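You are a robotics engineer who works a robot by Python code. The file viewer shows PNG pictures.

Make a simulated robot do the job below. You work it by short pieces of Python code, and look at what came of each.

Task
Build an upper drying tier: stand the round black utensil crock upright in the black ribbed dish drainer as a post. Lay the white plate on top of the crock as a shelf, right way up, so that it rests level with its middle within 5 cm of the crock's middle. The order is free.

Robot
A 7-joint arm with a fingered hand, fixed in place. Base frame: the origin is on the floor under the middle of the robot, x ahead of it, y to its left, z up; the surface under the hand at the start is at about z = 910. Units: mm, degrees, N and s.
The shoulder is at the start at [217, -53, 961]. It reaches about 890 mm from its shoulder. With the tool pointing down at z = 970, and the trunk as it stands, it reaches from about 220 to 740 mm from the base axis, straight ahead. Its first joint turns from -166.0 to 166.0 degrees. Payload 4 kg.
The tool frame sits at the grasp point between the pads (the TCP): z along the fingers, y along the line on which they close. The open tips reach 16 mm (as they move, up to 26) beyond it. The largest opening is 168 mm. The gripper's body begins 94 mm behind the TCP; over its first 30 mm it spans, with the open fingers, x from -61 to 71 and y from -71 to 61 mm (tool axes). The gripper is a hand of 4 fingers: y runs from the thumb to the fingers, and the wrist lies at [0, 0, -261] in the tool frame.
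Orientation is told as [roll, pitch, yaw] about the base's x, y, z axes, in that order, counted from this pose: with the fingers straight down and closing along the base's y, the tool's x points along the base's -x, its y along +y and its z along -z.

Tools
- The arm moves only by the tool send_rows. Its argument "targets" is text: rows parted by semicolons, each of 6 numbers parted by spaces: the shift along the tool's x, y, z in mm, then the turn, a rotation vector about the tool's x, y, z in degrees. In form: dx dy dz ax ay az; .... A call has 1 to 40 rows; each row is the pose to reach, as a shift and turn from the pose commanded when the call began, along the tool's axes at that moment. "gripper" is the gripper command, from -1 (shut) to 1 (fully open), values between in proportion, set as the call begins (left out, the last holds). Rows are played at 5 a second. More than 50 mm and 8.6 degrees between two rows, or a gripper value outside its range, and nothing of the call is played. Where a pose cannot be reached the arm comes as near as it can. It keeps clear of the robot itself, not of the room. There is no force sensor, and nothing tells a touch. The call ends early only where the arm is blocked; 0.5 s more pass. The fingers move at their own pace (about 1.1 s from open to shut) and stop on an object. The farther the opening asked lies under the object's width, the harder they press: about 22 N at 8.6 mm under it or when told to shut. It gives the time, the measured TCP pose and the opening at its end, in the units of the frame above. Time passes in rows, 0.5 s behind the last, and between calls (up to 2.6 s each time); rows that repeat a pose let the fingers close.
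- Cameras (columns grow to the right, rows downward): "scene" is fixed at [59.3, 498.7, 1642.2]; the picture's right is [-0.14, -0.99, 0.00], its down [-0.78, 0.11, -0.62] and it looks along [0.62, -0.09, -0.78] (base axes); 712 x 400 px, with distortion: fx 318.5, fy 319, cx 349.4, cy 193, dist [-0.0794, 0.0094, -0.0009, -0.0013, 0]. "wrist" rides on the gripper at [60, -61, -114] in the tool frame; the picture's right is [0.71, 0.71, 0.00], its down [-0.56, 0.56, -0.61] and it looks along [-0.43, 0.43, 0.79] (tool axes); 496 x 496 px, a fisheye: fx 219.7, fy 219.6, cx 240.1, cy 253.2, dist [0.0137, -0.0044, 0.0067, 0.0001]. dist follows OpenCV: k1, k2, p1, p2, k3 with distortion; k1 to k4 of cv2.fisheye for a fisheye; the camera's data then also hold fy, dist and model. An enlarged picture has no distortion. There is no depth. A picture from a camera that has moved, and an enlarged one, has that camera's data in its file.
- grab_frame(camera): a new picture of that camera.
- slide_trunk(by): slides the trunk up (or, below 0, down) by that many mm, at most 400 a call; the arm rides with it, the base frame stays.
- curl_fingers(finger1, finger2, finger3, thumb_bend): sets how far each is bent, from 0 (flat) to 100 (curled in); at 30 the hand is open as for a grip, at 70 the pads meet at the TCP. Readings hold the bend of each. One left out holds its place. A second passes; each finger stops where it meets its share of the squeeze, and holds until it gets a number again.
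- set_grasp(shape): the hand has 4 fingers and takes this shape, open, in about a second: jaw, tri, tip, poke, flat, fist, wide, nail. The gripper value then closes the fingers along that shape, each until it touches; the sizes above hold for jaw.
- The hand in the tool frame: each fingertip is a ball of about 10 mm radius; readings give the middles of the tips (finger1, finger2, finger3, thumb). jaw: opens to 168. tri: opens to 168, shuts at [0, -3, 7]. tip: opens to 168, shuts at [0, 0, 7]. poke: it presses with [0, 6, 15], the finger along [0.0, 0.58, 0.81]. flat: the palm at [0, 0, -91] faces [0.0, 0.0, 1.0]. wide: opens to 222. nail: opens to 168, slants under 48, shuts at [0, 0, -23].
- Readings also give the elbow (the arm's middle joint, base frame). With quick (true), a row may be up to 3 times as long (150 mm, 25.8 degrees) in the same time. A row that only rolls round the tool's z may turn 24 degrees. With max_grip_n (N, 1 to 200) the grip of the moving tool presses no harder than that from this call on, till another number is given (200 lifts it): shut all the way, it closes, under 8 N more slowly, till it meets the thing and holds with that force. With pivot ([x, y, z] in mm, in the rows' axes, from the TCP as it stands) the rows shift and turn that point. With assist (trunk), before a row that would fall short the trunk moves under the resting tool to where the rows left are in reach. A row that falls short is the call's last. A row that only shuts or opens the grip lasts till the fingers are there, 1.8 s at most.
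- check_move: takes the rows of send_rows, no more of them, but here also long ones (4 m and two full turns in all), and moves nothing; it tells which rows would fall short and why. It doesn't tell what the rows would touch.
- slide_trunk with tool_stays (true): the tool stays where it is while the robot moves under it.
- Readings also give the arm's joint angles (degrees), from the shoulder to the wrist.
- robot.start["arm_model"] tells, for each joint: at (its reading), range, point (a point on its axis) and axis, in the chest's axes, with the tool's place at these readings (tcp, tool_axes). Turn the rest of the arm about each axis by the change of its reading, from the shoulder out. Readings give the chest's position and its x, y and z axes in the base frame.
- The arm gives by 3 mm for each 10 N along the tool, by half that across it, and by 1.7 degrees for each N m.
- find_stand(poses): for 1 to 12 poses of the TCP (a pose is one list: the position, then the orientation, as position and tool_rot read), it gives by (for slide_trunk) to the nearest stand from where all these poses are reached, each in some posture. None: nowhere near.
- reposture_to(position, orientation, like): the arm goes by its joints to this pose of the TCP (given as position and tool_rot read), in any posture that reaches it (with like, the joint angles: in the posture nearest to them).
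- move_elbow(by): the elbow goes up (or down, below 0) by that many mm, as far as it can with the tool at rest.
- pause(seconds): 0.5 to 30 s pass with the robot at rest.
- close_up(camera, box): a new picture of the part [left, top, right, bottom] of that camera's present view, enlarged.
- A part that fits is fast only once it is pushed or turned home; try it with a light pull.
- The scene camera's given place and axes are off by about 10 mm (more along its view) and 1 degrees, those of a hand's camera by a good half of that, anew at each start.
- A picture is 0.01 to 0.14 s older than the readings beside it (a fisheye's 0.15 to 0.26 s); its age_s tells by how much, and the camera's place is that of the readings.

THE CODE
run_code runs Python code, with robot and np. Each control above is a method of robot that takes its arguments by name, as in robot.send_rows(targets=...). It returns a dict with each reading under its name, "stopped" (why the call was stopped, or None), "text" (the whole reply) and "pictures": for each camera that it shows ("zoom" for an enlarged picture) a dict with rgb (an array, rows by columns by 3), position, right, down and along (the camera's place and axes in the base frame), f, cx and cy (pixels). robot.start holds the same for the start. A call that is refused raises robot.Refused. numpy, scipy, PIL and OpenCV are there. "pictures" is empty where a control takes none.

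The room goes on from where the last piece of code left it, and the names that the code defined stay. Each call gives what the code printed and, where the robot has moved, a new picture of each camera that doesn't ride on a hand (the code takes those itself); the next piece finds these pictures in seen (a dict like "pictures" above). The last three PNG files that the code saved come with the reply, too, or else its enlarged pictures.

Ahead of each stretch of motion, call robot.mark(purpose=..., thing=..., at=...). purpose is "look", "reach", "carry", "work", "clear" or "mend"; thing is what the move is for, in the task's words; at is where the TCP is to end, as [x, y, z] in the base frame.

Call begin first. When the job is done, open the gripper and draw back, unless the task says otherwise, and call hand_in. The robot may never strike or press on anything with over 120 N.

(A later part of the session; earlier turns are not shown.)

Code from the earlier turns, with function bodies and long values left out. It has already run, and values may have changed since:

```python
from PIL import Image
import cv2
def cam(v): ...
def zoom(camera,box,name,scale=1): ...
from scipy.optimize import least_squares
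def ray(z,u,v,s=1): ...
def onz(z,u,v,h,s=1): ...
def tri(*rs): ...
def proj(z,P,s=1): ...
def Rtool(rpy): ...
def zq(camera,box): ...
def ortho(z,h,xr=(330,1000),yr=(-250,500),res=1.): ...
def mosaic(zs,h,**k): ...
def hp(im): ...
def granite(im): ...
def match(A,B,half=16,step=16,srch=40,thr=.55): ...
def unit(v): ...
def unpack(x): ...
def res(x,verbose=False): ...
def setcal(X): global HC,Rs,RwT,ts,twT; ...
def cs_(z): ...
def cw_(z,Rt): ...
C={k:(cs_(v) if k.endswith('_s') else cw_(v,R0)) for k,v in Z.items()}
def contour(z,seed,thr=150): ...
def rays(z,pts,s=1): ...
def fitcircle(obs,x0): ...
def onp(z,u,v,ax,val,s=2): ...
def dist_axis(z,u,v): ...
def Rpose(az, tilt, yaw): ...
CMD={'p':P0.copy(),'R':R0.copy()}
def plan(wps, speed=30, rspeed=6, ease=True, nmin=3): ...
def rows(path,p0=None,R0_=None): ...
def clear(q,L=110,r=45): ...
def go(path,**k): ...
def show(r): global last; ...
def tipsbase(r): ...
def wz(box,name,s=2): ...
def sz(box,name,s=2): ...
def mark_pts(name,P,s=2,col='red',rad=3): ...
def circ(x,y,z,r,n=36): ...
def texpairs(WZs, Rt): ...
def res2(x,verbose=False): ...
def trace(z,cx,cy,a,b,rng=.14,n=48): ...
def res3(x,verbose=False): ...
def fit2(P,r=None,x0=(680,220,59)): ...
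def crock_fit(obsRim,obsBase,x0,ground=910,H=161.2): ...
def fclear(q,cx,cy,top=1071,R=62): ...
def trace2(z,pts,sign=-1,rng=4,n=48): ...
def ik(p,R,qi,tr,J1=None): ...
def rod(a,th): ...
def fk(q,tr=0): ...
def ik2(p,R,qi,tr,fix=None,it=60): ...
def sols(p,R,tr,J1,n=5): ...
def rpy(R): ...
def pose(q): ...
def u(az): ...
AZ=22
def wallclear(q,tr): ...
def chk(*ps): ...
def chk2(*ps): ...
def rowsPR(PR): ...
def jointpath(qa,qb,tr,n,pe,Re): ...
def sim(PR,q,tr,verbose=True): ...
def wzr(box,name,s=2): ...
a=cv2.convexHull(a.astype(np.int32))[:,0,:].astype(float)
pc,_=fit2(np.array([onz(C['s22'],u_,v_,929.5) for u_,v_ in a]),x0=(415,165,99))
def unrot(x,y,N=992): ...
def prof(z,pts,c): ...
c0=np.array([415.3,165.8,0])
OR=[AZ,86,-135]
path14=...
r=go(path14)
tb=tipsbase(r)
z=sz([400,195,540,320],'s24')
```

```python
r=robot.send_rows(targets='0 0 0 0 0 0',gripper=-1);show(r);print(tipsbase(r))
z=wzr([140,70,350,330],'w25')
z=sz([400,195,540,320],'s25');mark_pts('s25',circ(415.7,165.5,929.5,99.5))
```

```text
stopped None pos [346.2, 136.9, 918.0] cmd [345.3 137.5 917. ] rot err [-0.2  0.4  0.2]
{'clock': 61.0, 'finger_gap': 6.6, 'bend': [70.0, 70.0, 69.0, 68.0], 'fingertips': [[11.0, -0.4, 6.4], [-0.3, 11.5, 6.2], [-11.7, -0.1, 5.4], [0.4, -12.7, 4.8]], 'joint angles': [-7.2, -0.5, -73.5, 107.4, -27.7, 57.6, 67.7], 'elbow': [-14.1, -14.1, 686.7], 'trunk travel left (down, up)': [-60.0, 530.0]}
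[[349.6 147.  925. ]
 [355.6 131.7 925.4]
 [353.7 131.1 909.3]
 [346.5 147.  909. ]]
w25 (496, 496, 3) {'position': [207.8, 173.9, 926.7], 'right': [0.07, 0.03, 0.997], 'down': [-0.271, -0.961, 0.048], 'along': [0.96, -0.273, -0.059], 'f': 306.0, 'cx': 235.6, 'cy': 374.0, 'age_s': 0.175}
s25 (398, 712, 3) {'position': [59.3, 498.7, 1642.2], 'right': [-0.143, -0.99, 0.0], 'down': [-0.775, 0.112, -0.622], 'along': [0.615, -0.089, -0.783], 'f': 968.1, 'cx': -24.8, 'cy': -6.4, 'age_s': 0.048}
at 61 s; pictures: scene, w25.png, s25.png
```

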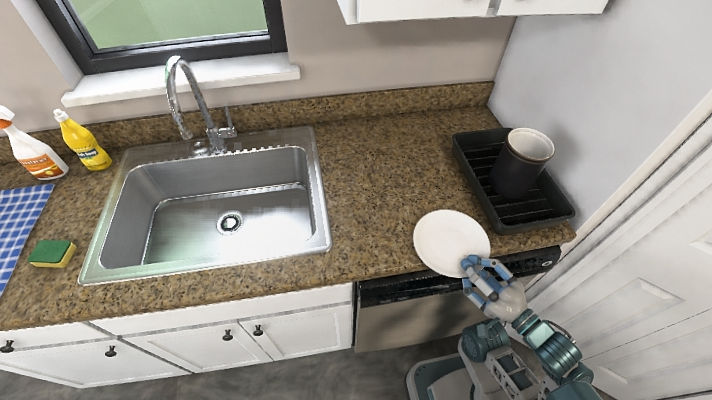

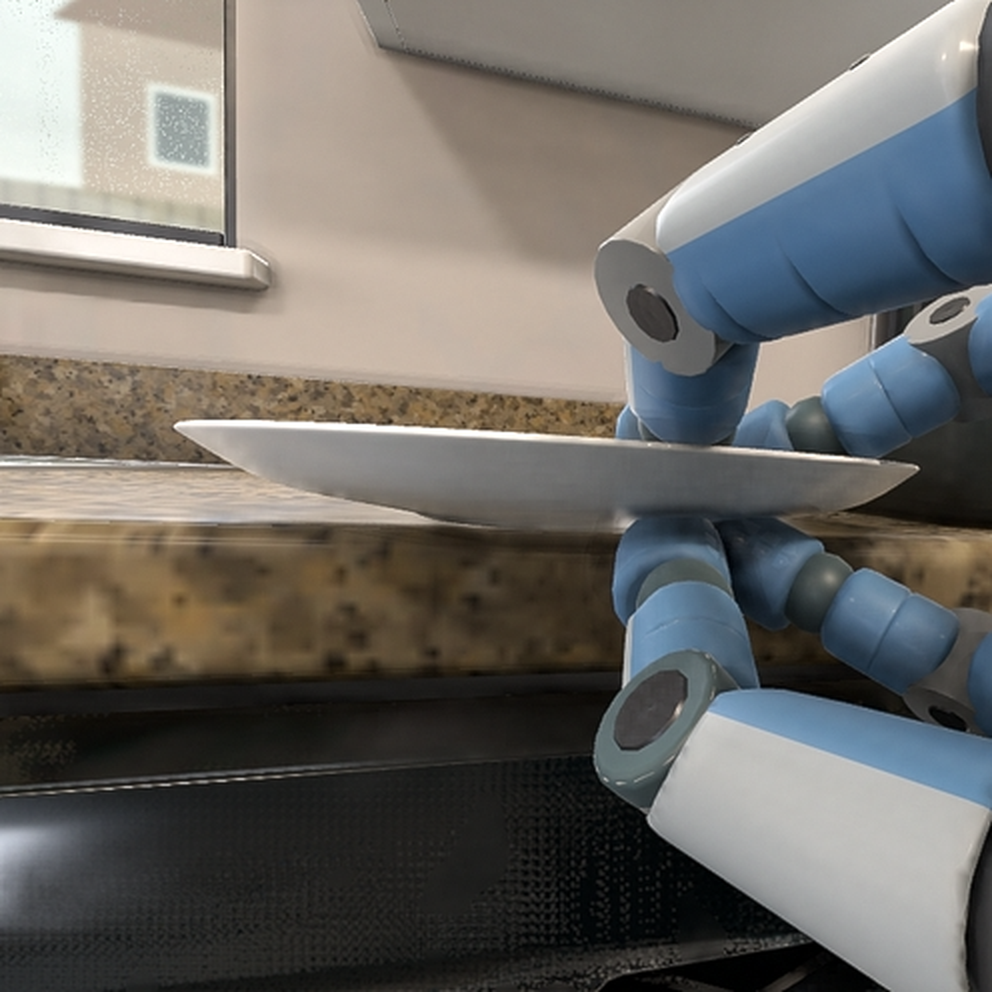

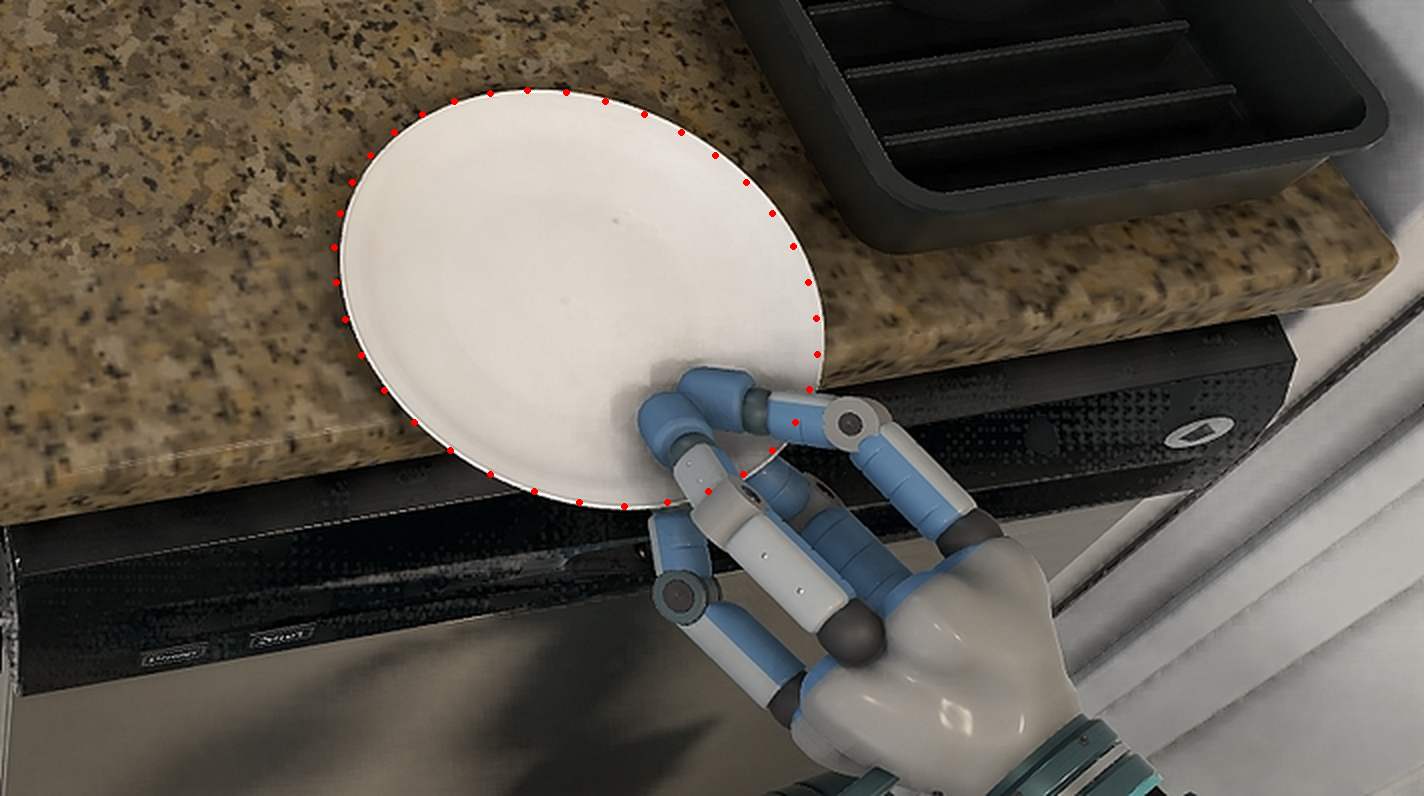

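```python
robot.mark(purpose='carry',thing='white plate',at=[487,-67,1107])
q=CMD['q'].copy()
path15=np.array([q+[d*.15,0,d,0,t,0] for d,t in((2,.5),(5,1),(9,1.5),(13,2),(16,2))])
r=go(path15);print(tipsbase(r))
z=wzr([140,70,350,330],'w26')
z=sz([400,190,540,315],'s26')
```

```text
stopped None pos [347.3, 138.4, 935.3] cmd [347.7 137.5 933. ] rot err [0.  0.4 0.1]
{'clock': 62.5, 'finger_gap': 6.7, 'bend': [70.0, 70.0, 70.0, 68.0], 'fingertips': [[10.6, 0.1, 5.2], [-0.3, 11.5, 6.2], [-11.3, -0.2, 5.7], [0.2, -11.6, 6.7]], 'joint angles': [-7.1, -0.4, -72.0, 105.5, -26.9, 56.0, 67.4], 'elbow': [-11.5, -12.0, 690.5], 'trunk travel left (down, up)': [-60.0, 530.0]}
[[349.6 147.3 942.7]
 [356.5 133.1 942.9]
 [355.2 133.2 926.9]
 [350.  148.5 927. ]]
w26 (496, 496, 3) {'position': [209.9, 174.2, 939.8], 'right': [0.038, 0.013, 0.999], 'down': [-0.273, -0.962, 0.023], 'along': [0.961, -0.273, -0.034], 'f': 306.0, 'cx': 235.6, 'cy': 374.0, 'age_s': 0.174}
s26 (398, 712, 3) {'position': [59.3, 498.7, 1642.2], 'right': [-0.143, -0.99, 0.0], 'down': [-0.775, 0.112, -0.622], 'along': [0.615, -0.089, -0.783], 'f': 970.3, 'cx': -25.2, 'cy': 9.1, 'age_s': 0.079}
at 63 s; pictures: scene, w26.png, s26.png
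```

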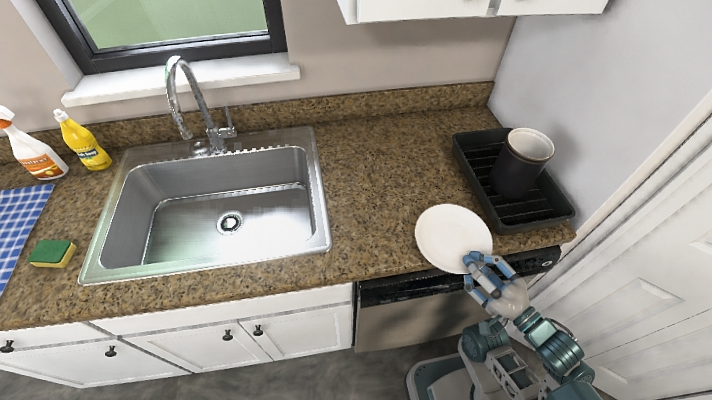

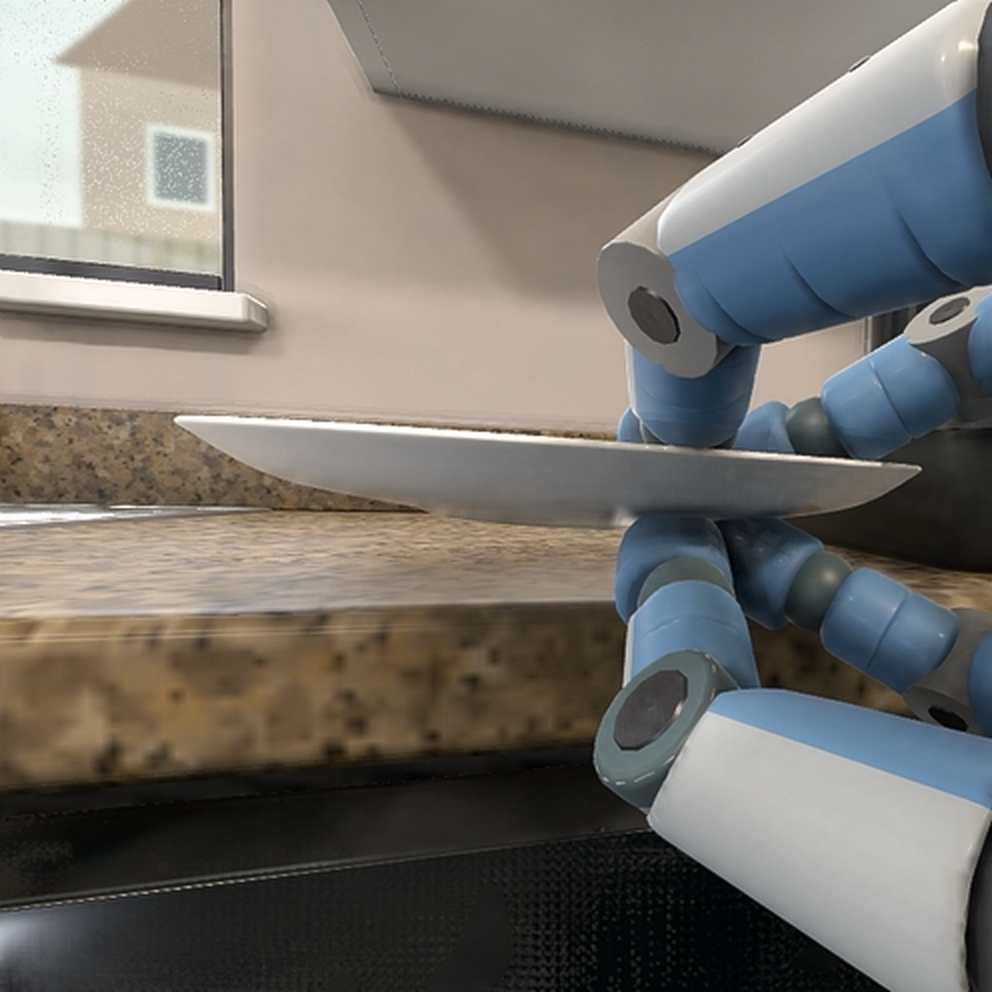

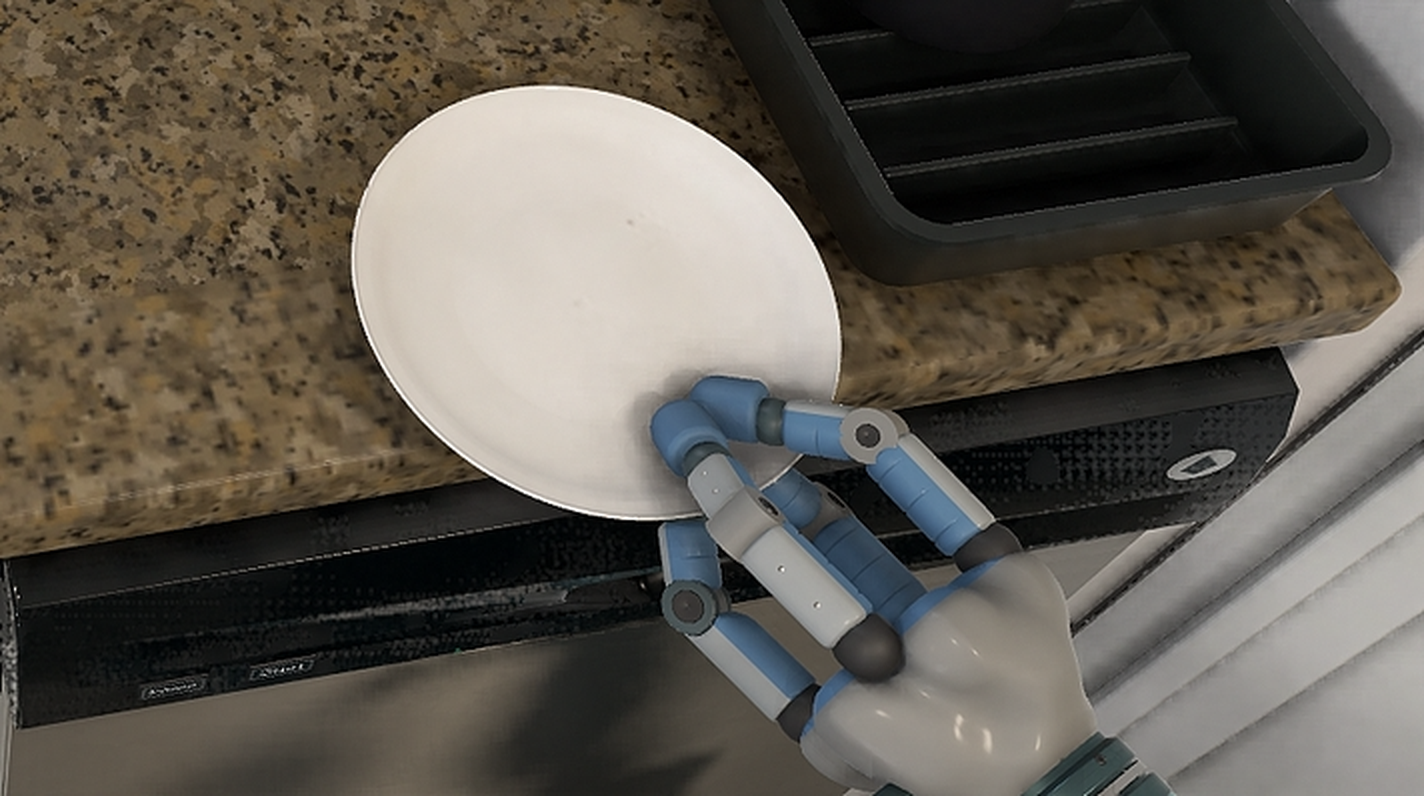

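```python
def plate_fit(zs,seed,zw,wpts,x0,thr=150):
    a=contour(zs,seed,thr);hull=cv2.convexHull(a.astype(np.int32))[:,0,:].astype(float)
    ds=rays(zs,hull);os_=np.array(zs['position'])
    dw=[ray(zw,*unrot(x,y),2) for x,y in wpts]
    def geom(x): return x[:3],unit(np.array([x[3],x[4],1.]))
    def f(x):
        c,n=geom(x);P=os_+ds*(((c-os_)@n)/(ds@n))[:,None]
        e=list((np.linalg.norm(P-c,axis=1)-99.3)/.4/np.sqrt(len(P)/10))
        e1=unit(np.cross(n,[0,1,0]));e2=np.cross(n,e1);t=np.linspace(0,2*np.pi,1440)
        Q=c+99.3*(np.cos(t)[:,None]*e1+np.sin(t)[:,None]*e2)
        for o,d in dw:
            Qn=Q[np.linalg.norm(Q-o,axis=1)<np.linalg.norm(c-o)]
            v=np.cross(Qn-o,d);k=np.argmin(np.linalg.norm(v,axis=1));e.append(np.linalg.norm(v[k])/1.)
        return np.array(e)
    s=least_squares(f,x0,loss='soft_l1',diff_step=None,x_scale=[1,1,1,.01,.01]);c,n=geom(s.x)
    print('centre',c,'normal',np.round(n,3).tolist(),'tilt %.1f dir %.0f'%(np.degrees(np.arccos(n[2])),np.degrees(np.arctan2(n[1],n[0]))),'res',np.median(abs(s.fun)))
    return c,n
print('on counter');c24,n24=plate_fit(C['s24'],(250,130),C['w24'],[(170,436),(300,433),(450,440),(600,449),(750,459),(850,467),(904,477)],[415,165,930,0,0])
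print('in hand');c26,n26=plate_fit(C['s26'],(270,130),C['w26'],[(176,419),(300,421),(450,432),(600,444),(750,454),(850,460),(919,468)],[420,163,950,-.03,0])
Rl=Rtool(last['tool_rot']);print('in tool',Rl.T@(c26-last['position']),Rl.T@n26*57.3)
```

```text
on counter
centre [414.9 166.1 930.9] normal [-0.001, 0.003, 1.0] tilt 0.2 dir 102 res 0.1295924326771407
in hand
centre [414.1 163.8 953.8] normal [-0.058, -0.021, 0.998] tilt 3.5 dir -160 res 0.14258535809231518
in tool [14.1 16.2 70.6] [40.5 40.1 -5.8]
at 63 s; pictures: none, as the robot has not moved
```

```python
r=robot.slide_trunk(by=205)
CMD['p'][2]+=205;CMD['q'][2]+=205;show(r)
z=sz([490,110,570,180],'s27')
a=contour(z,(400,150),140);a=cv2.convexHull(a.astype(np.int32))[:,0,:].astype(float)
print('crock top',fit2(np.array([onz(z,u_,v_,1101.7) for u_,v_ in a]),x0=(564,-71,59)))
z=wzr([140,70,350,330],'w27')
CK=np.array([564.5,-71,0]);AZP=-3
hover=np.r_[CK-78*u(AZP)+[0,0,1124],AZP,84.5,-135]
path16=plan([CMD['q'],[425,30,1141,10,85.5,-135],[474,-52,1135,-1,84.6,-135],hover],speed=20)
PR=[(q[:3],Rpose(*q[3:])) for q in path16]
sim(PR,np.array(last['joint angles']),-260)
print(robot.check_move(targets=rows(path16))['text'])
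```

```text
stopped None pos [349.1, 136.9, 1138.6] cmd [ 347.7  137.5 1138. ] rot err [-0.1  0.3  0.2]
{'clock': 65.7, 'finger_gap': 6.6, 'bend': [70.0, 70.0, 70.0, 68.0], 'fingertips': [[10.6, 0.1, 5.2], [-0.3, 11.5, 6.2], [-11.3, -0.2, 5.7], [0.2, -11.6, 6.7]], 'joint angles': [-4.9, -0.8, -71.0, 104.0, -29.9, 55.7, 69.7], 'elbow': [-9.7, -9.3, 899.2], 'trunk travel left (down, up)': [-265.0, 325.0]}
s27 (398, 712, 3) {'position': [59.3, 498.7, 1642.2], 'right': [-0.143, -0.99, 0.0], 'down': [-0.775, 0.112, -0.622], 'along': [0.615, -0.089, -0.783], 'f': 1723.2, 'cx': -657.4, 'cy': 468.6, 'age_s': 0.055}
crock top (array([563.8, -72.2,  59.3]), np.float64(0.10337125938409386))
w27 (496, 496, 3) {'position': [211.4, 174.4, 1144.9], 'right': [0.036, 0.015, 0.999], 'down': [-0.274, -0.962, 0.024], 'along': [0.961, -0.274, -0.031], 'f': 306.0, 'cx': 235.6, 'cy': 374.0, 'age_s': 0.183}
[ 351.5  132.7 1138.4] [6.2 0.5] [ -3.8  -1.4 -71.5 105.1 -29.4  55.   69.1] 0.0 elbow [-10.3 -10.6 897.7] wall [130.5 118.8]
[ 357.3  125.2 1138.9] [9.4 0.8] [ -2.2  -2.6 -70.9 105.1 -28.5  54.9  68.3] 0.0 elbow [ -9.  -13.4 900.1] wall [126.5 116.4]
[ 364.8  115.6 1139.5] [12.2  1. ] [ -0.3  -4.  -70.1 105.1 -27.4  54.6  67.2] 0.0 elbow [ -7.5 -16.7 903.2] wall [121.4 113.5]
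[ 373.5  103.9 1140.1] [14.6  1.3] [  2.   -5.6 -69.2 105.2 -26.2  54.2  66. ] 0.0 elbow [ -5.8 -20.3 906.8] wall [115.5 110.6]
[ 383.3   90.7 1140.5] [16.5  1.5] [  4.5  -7.2 -68.2 105.3 -24.9  53.6  64.6] 0.0 elbow [ -4.1 -23.8 911. ] wall [109.1 107.8]
[ 393.8   76.1 1140.8] [18.   1.7] [  7.2  -8.8 -67.1 105.5 -23.5  52.9  63.2] 0.0 elbow [ -2.4 -27.  915.5] wall [102.5 105.6]
[ 404.6   60.5 1140.9] [19.   1.8] [  9.9 -10.2 -65.8 105.7 -22.1  52.1  61.8] 0.0 elbow [ -0.8 -29.7 920.4] wall [ 96. 104.]
[ 415.6   44.2 1141. ] [19.6  2. ] [ 12.7 -11.5 -64.5 105.9 -20.8  51.1  60.5] 0.0 elbow [  1.  -31.8 925.5] wall [ 87.3 101.1]
[ 426.5   27.7 1141. ] [19.8  2. ] [ 15.2 -12.5 -63.1 106.2 -19.6  50.   59.2] 0.0 elbow [  3.  -33.2 930.8] wall [78.4 98.4]
[ 436.8   10.5 1140.7] [20.   2.2] [ 17.7 -13.1 -61.8 106.4 -18.5  48.8  58.1] 0.0 elbow [  5.  -33.3 935.8] wall [69.9 96.7]
[ 446.4   -6.5 1139.9] [19.6  2.3] [ 19.8 -13.2 -60.6 106.7 -17.6  47.6  57.1] 0.0 elbow [  7.1 -32.2 940.4] wall [62.1 96.2]
[ 455.3  -22.5 1138.8] [18.3  2.2] [ 21.5 -13.  -59.4 107.  -16.8  46.3  56.3] 0.0 elbow [  9.6 -30.2 944.7] wall [55.7 96.6]
[ 463.6  -36.5 1137.3] [16.4  1.9] [ 22.8 -12.5 -58.3 107.4 -16.2  45.1  55.6] 0.0 elbow [ 12.3 -27.9 948.6] wall [50.6 97.7]
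[ 471.2  -48.  1135.7] [13.9  1.6] [ 23.7 -11.9 -57.3 107.9 -15.8  43.8  55. ] 0.0 elbow [ 15.2 -25.6 952.1] wall [47. 99.]
[ 477.8  -56.8 1132.9] [11.3  1.2] [ 24.3 -11.2 -56.6 108.6 -15.4  42.5  54.5] 0.0 elbow [ 17.5 -23.4 954.5] wall [ 44.7 100.4]
[ 483.1  -63.  1127.7] [9.7 0.8] [ 24.5 -10.6 -56.5 110.  -15.3  41.1  54. ] 0.0 elbow [ 18.3 -20.9 954.9] wall [ 43.3 102.2]
[ 486.6  -66.9 1124. ] [6.5 0.5] [ 24.6 -10.1 -56.5 111.  -15.1  40.1  53.7] 0.0 elbow [ 18.8 -19.2 955.1] wall [ 42.5 103.5]
every row is in reach
fingertips at the last pose, as now bent (base frame): [[493.0, -60.0, 1132.0], [494.0, -75.0, 1132.0], [492.0, -75.0, 1117.0], [493.0, -59.0, 1117.0]]
at 66 s; pictures: scene, s27.png, w27.png
```

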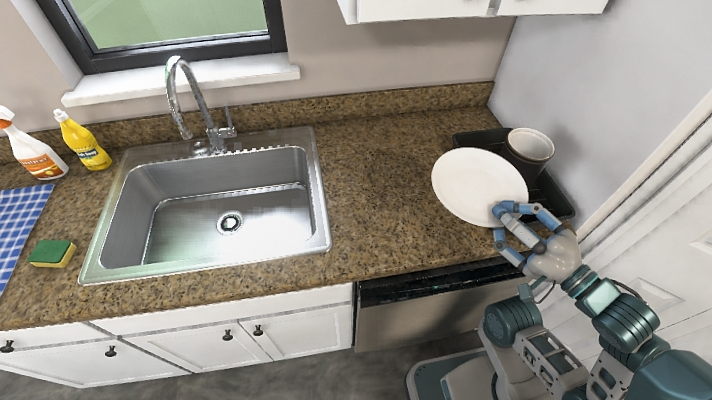

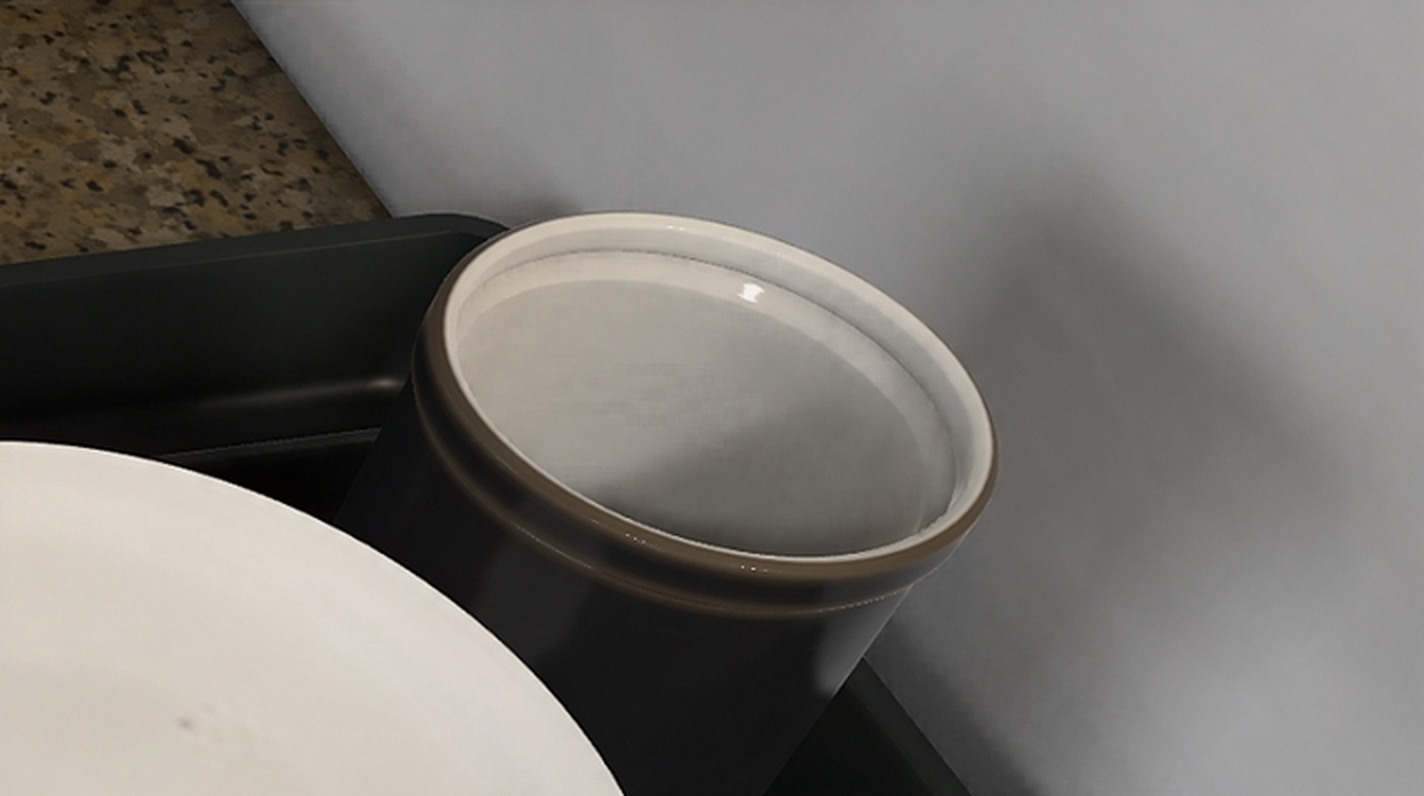

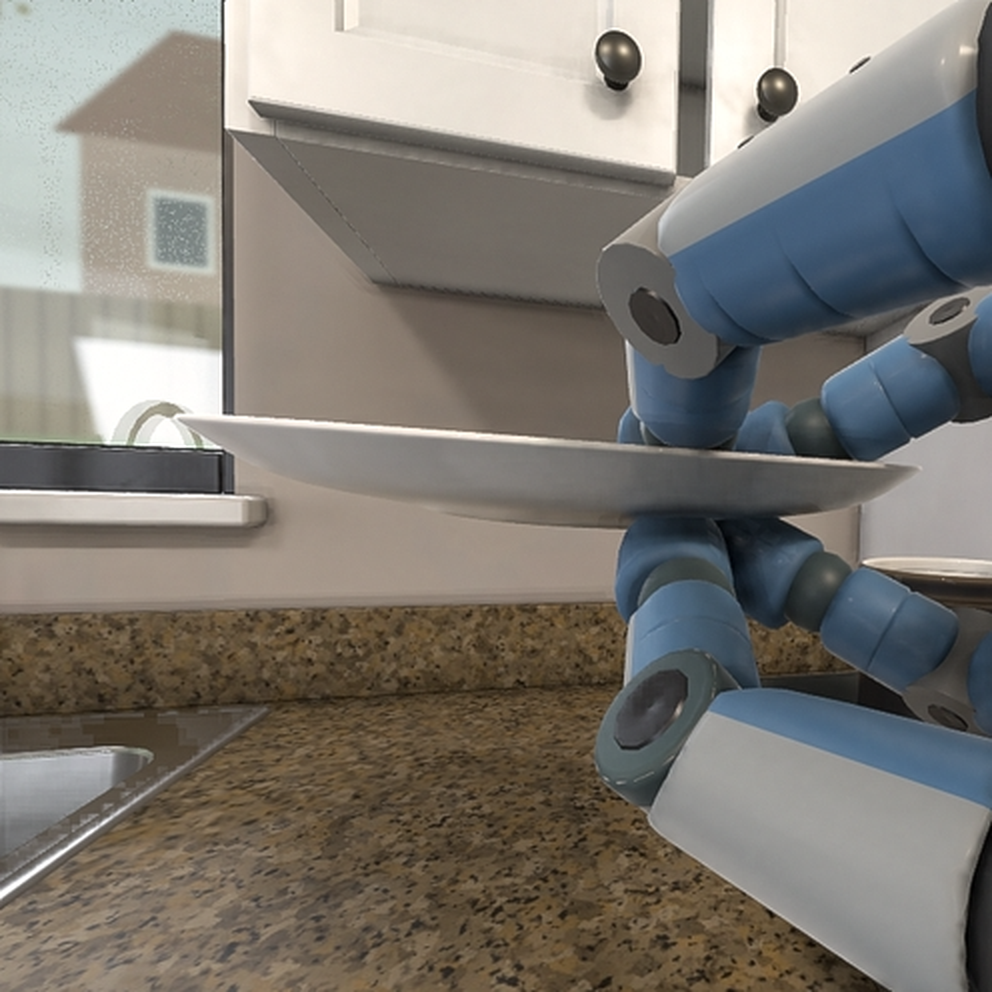

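```python
r=go(path16);print(tipsbase(r))
z=wzr([140,70,350,330],'w28')
z=sz([480,85,600,195],'s28')
```

```text
stopped None pos [486.2, -66.5, 1124.2] cmd [ 486.6  -66.9 1124. ] rot err [ 0.  -0.1  0.3]
{'clock': 69.6, 'finger_gap': 6.6, 'bend': [70.0, 70.0, 70.0, 68.0], 'fingertips': [[10.6, 0.1, 5.2], [0.2, 9.5, 5.5], [-11.3, -0.2, 5.7], [0.2, -11.6, 6.7]], 'joint angles': [24.3, -11.5, -56.1, 110.6, -13.2, 40.2, 52.7], 'elbow': [17.7, -25.3, 957.0], 'trunk travel left (down, up)': [-265.0, 325.0]}
[[ 492.4  -59.4 1131.3]
 [ 492.   -73.4 1130.5]
 [ 490.7  -74.6 1115.6]
 [ 492.5  -58.4 1115.6]]
w28 (496, 496, 3) {'position': [378.3, 24.4, 1135.6], 'right': [0.093, -0.007, 0.996], 'down': [-0.65, -0.758, 0.055], 'along': [0.755, -0.652, -0.075], 'f': 306.0, 'cx': 235.6, 'cy': 374.0, 'age_s': 0.195}
s28 (398, 712, 3) {'position': [59.3, 498.7, 1642.2], 'right': [-0.143, -0.99, 0.0], 'down': [-0.775, 0.112, -0.622], 'along': [0.615, -0.089, -0.783], 'f': 1083.3, 'cx': -324.3, 'cy': 389.6, 'age_s': 0.067}
at 70 s; pictures: scene, w28.png, s28.png
```

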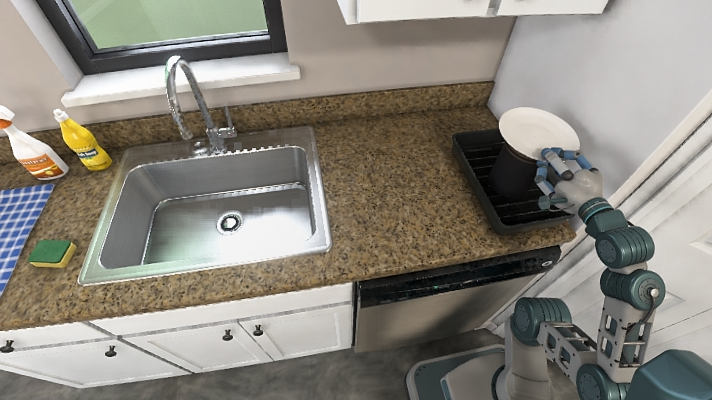

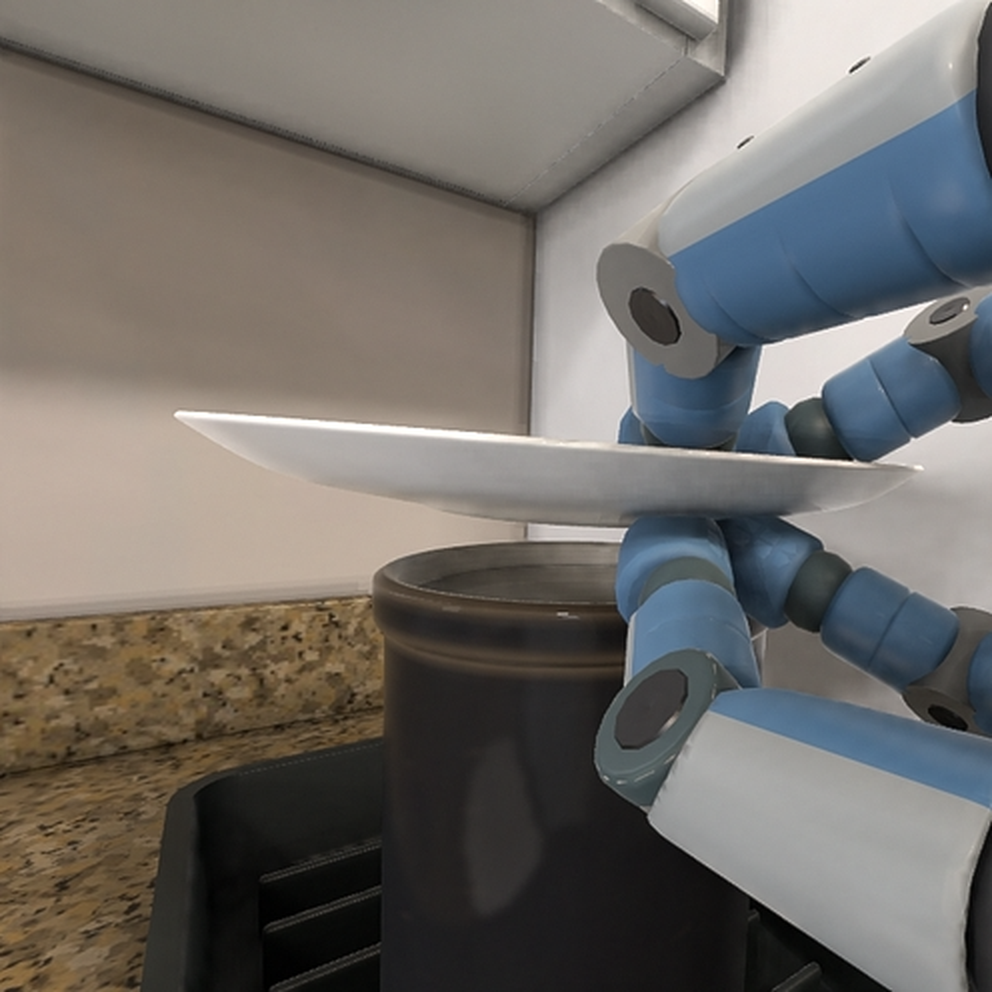

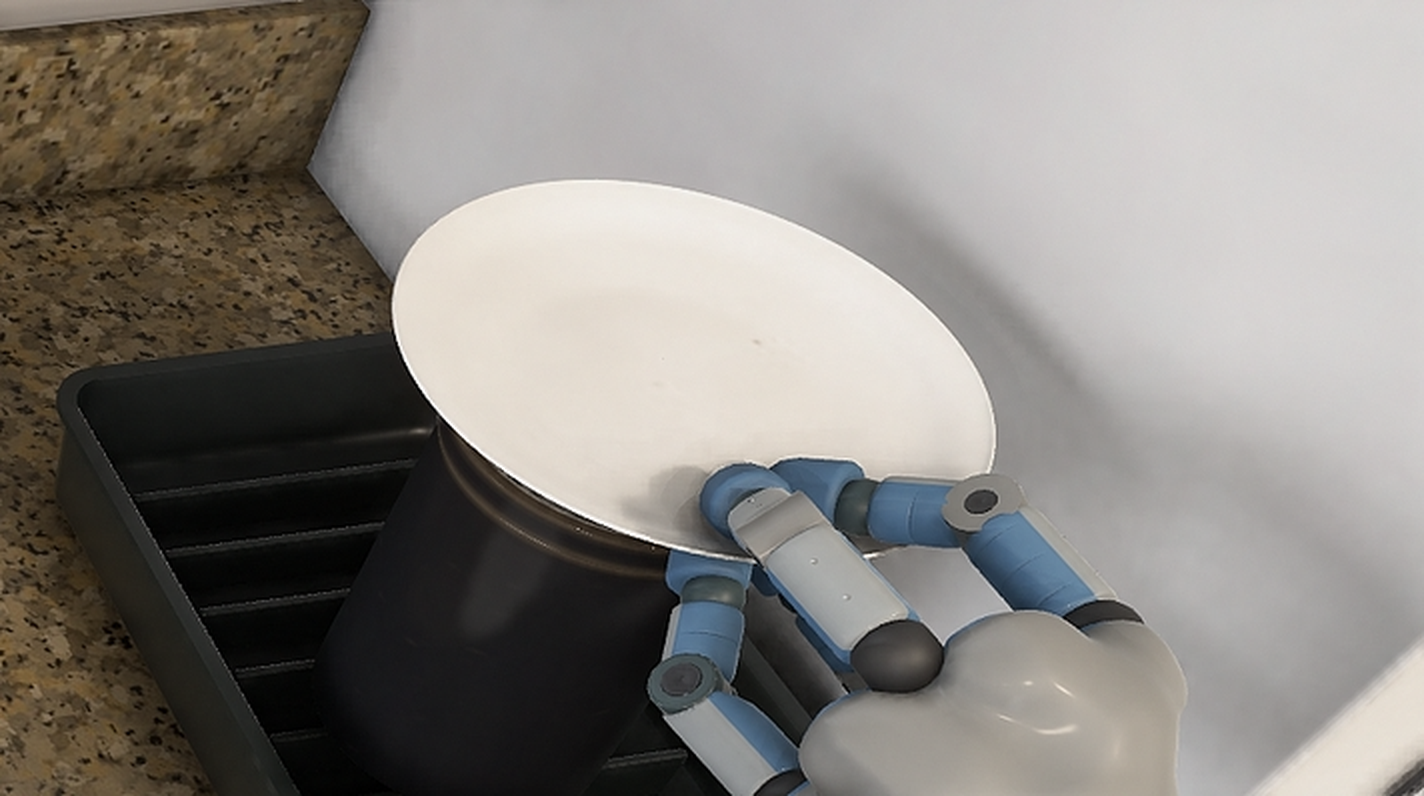

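```python
def plate_fit2(zs,pts,zw,wpts,x0,keep=lambda p:np.ones(len(p),bool)):
    t=trace2(zs,pts,n=60);t=t[keep(t)];ds=rays(zs,t,2);os_=np.array(zs['position'])
    dw=[ray(zw,*unrot(x,y),2) for x,y in wpts]
    def geom(x): return x[:3],unit(np.array([x[3],x[4],1.]))
    def f(x):
        c,n=geom(x);P=os_+ds*(((c-os_)@n)/(ds@n))[:,None]
        e=list((np.linalg.norm(P-c,axis=1)-99.3)/.4/np.sqrt(len(P)/10))
        e1=unit(np.cross(n,[0,1,0]));e2=np.cross(n,e1);tt=np.linspace(0,2*np.pi,1440)
        Q=c+99.3*(np.cos(tt)[:,None]*e1+np.sin(tt)[:,None]*e2)
        for o,d in dw:
            Qn=Q[np.linalg.norm(Q-o,axis=1)<np.linalg.norm(c-o)]
            e.append(np.linalg.norm(np.cross(Qn-o,d),axis=1).min())
        return np.array(e)
    s=least_squares(f,x0,loss='soft_l1',x_scale=[1,1,1,.01,.01]);c,n=geom(s.x)
    print('centre',c,'normal',np.round(n,3).tolist(),'tilt %.1f dir %.0f'%(np.degrees(np.arccos(n[2])),np.degrees(np.arctan2(n[1],n[0]))),'res',np.median(abs(s.fun)))
    return c,n
c28,n28=plate_fit2(C['s28'],[(392,305),(450,212),(590,180),(750,212),(900,290),(997,425),(640,540),(520,488),(430,402)],C['w28'],[(176,414),(300,418),(450,430),(600,443),(750,453),(850,460),(919,468)],[559,-70,1138,0,0],keep=lambda p:~((p[:,0]>690)&(p[:,1]>460)))
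z=wz([140,70,350,330],'w28');mark_pts('w28',circ(564.3,-71.5,1101.7,59.4,72),rad=2);mark_pts('w28',circ(*c28,99.3,72),col='lime',rad=2)
Image.open('w28.png').rotate(90,expand=True).crop((150,350,950,750)).resize((1600,800),Image.LANCZOS).save('w28.png')
```

```text
centre [ 556.2  -70.2 1141.8] normal [-0.028, 0.01, 1.0] tilt 1.7 dir 160 res 0.18647057641978138
w28 (496, 496, 3) {'position': [378.3, 24.4, 1135.6], 'right': [0.093, -0.007, 0.996], 'down': [-0.65, -0.758, 0.055], 'along': [0.755, -0.652, -0.075], 'f': 306.0, 'cx': 235.6, 'cy': 374.0, 'age_s': 0.195}
at 70 s; pictures: w28.png
```

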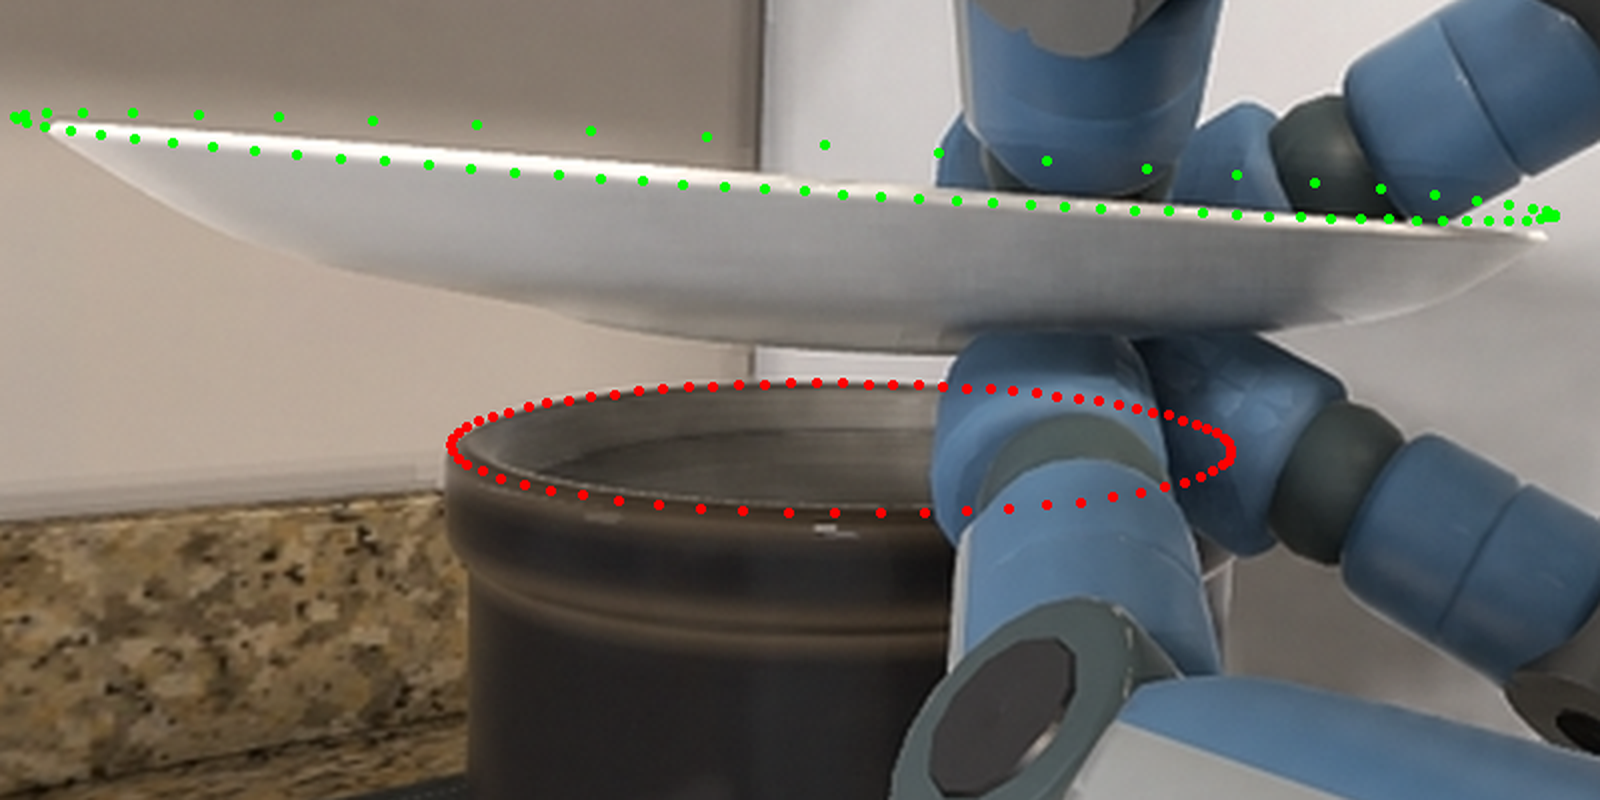

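```python
path17=np.array([[486.8,-67.2,z_,AZP,t,-135] for z_,t in((1121,84.1),(1116.5,83.6),(1112.5,83.3),(1109.5,83.2),(1107.5,83.2),(1106,83.2))])
r=go(path17);print(tipsbase(r))
def side(name):
    z=wz([140,70,350,330],name)
    Image.open(name+'.png').rotate(90,expand=True).crop((150,350,950,750)).resize((1600,800),Image.LANCZOS).save(name+'.png')
side('w29')
z=sz([480,90,600,200],'s29')
```

```text
stopped None pos [487.1, -66.5, 1106.4] cmd [ 486.8  -67.2 1106. ] rot err [0.1 0.  0.4]
{'clock': 72.2, 'finger_gap': 6.7, 'bend': [70.0, 70.0, 70.0, 68.0], 'fingertips': [[10.6, 0.1, 5.2], [0.2, 9.5, 5.5], [-11.3, -0.2, 5.7], [0.2, -11.6, 6.7]], 'joint angles': [24.3, -11.3, -57.7, 113.8, -13.2, 40.0, 52.5], 'elbow': [13.2, -21.9, 949.4], 'trunk travel left (down, up)': [-265.0, 325.0]}
[[ 493.5  -59.4 1113.3]
 [ 493.1  -73.4 1112.5]
 [ 491.4  -74.5 1097.6]
 [ 493.2  -58.4 1097.6]]
w29 (496, 496, 3) {'position': [378.1, 22.6, 1121.3], 'right': [0.118, -0.008, 0.993], 'down': [-0.649, -0.758, 0.071], 'along': [0.752, -0.653, -0.095], 'f': 306.0, 'cx': 235.6, 'cy': 374.0, 'age_s': 0.175}
s29 (398, 712, 3) {'position': [59.3, 498.7, 1642.2], 'right': [-0.143, -0.99, 0.0], 'down': [-0.775, 0.112, -0.622], 'along': [0.615, -0.089, -0.783], 'f': 1085.2, 'cx': -325.0, 'cy': 371.9, 'age_s': 0.081}
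at 72 s; pictures: scene, w29.png, s29.png
```

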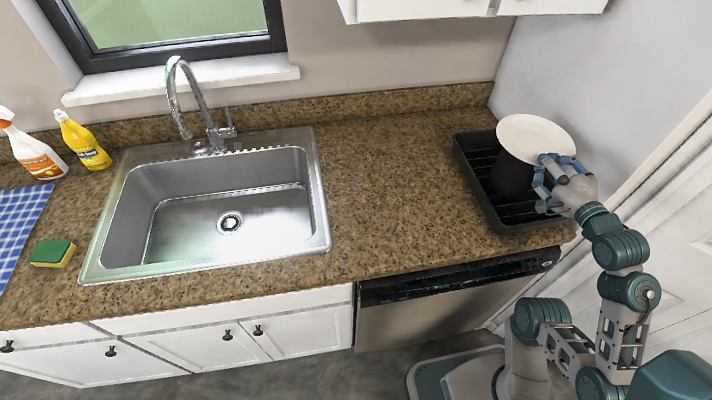

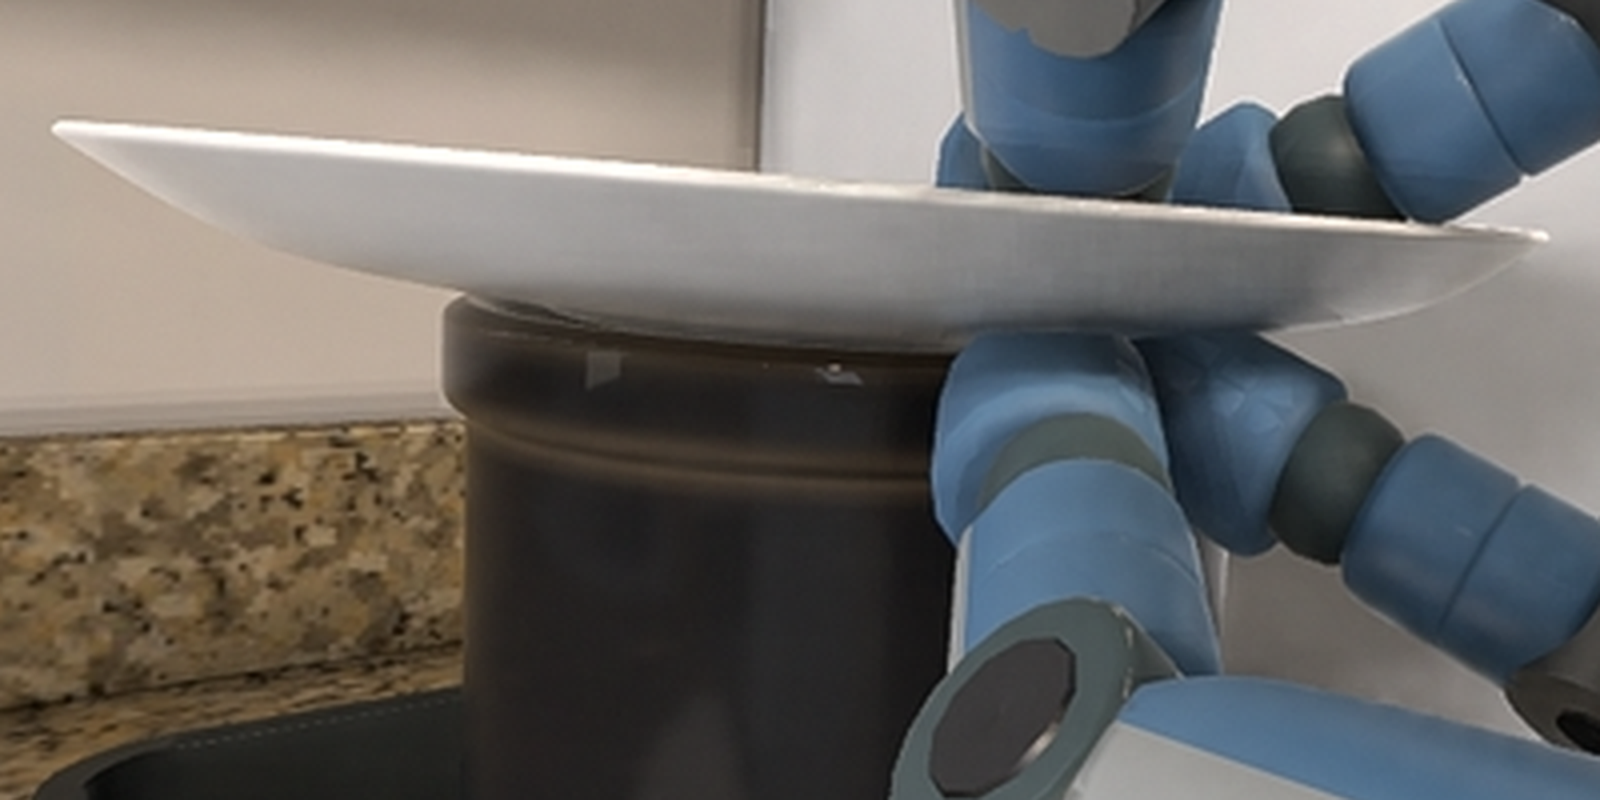

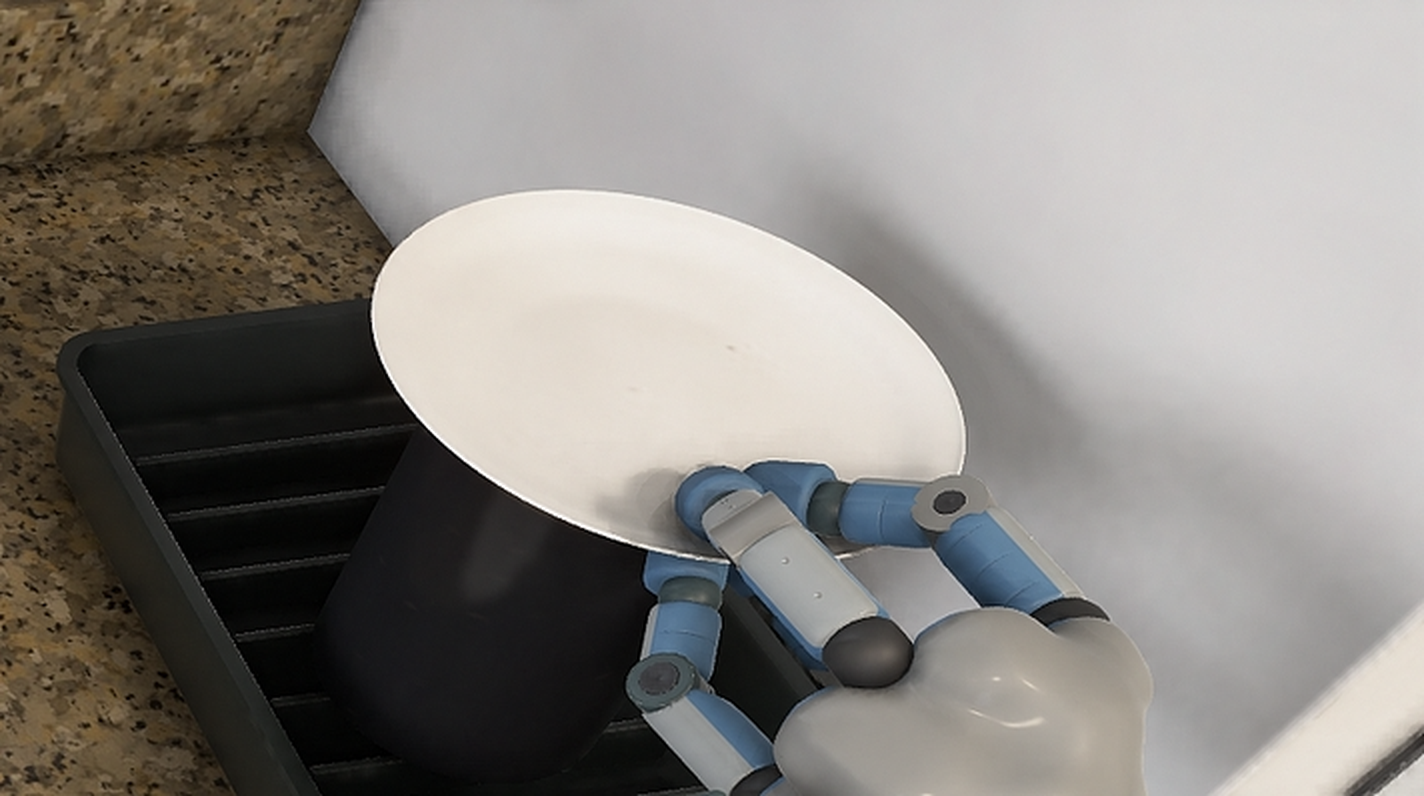

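```python
r=go(np.array([[486.8,-67.2,1104.3,AZP,83.2,-135]]))
robot.mark(purpose='clear',thing='white plate',at=[400,-60,1118])
r=robot.send_rows(targets='0 0 0 0 0 0',gripper=-0.45);show(r);print(tipsbase(r))
side('w30')
z=sz([480,90,600,200],'s30')
```

```text
stopped None pos [487.8, -66.1, 1105.8] cmd [ 486.8  -67.2 1104.3] rot err [ 0.2 -0.2  0.2]
{'clock': 72.9, 'finger_gap': 6.6, 'bend': [70.0, 70.0, 70.0, 68.0], 'fingertips': [[10.6, 0.1, 5.2], [0.2, 9.5, 5.5], [-11.6, 0.0, 4.9], [0.2, -11.6, 6.7]], 'joint angles': [24.3, -11.3, -58.0, 114.3, -13.2, 39.7, 52.5], 'elbow': [14.4, -21.8, 946.1], 'trunk travel left (down, up)': [-265.0, 325.0]}
stopped None pos [487.9, -66.0, 1105.3] cmd [ 486.8  -67.2 1104.3] rot err [ 0.2 -0.2  0.2]
{'clock': 74.5, 'finger_gap': 63.0, 'bend': [55.0, 55.0, 56.0, 55.0], 'fingertips': [[40.3, -0.6, 6.9], [0.3, 40.4, 5.7], [-41.0, -0.5, 6.5], [0.5, -39.8, 5.7]], 'joint angles': [24.2, -11.2, -58.0, 114.4, -13.2, 39.6, 52.5], 'elbow': [14.6, -20.9, 947.0], 'trunk travel left (down, up)': [-265.0, 325.0]}
[[ 499.4  -37.7 1132.5]
 [ 495.5  -94.8 1133.1]
 [ 489.6  -94.7 1075.3]
 [ 491.7  -37.6 1077.1]]
w30 (496, 496, 3) {'position': [379.7, 23.6, 1119.1], 'right': [0.112, -0.008, 0.994], 'down': [-0.648, -0.759, 0.067], 'along': [0.754, -0.651, -0.091], 'f': 306.0, 'cx': 235.6, 'cy': 374.0, 'age_s': 0.173}
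s30 (398, 712, 3) {'position': [59.3, 498.7, 1642.2], 'right': [-0.143, -0.99, 0.0], 'down': [-0.775, 0.112, -0.622], 'along': [0.615, -0.089, -0.783], 'f': 1085.2, 'cx': -325.0, 'cy': 371.9, 'age_s': 0.045}
at 74 s; pictures: scene, w30.png, s30.png
```

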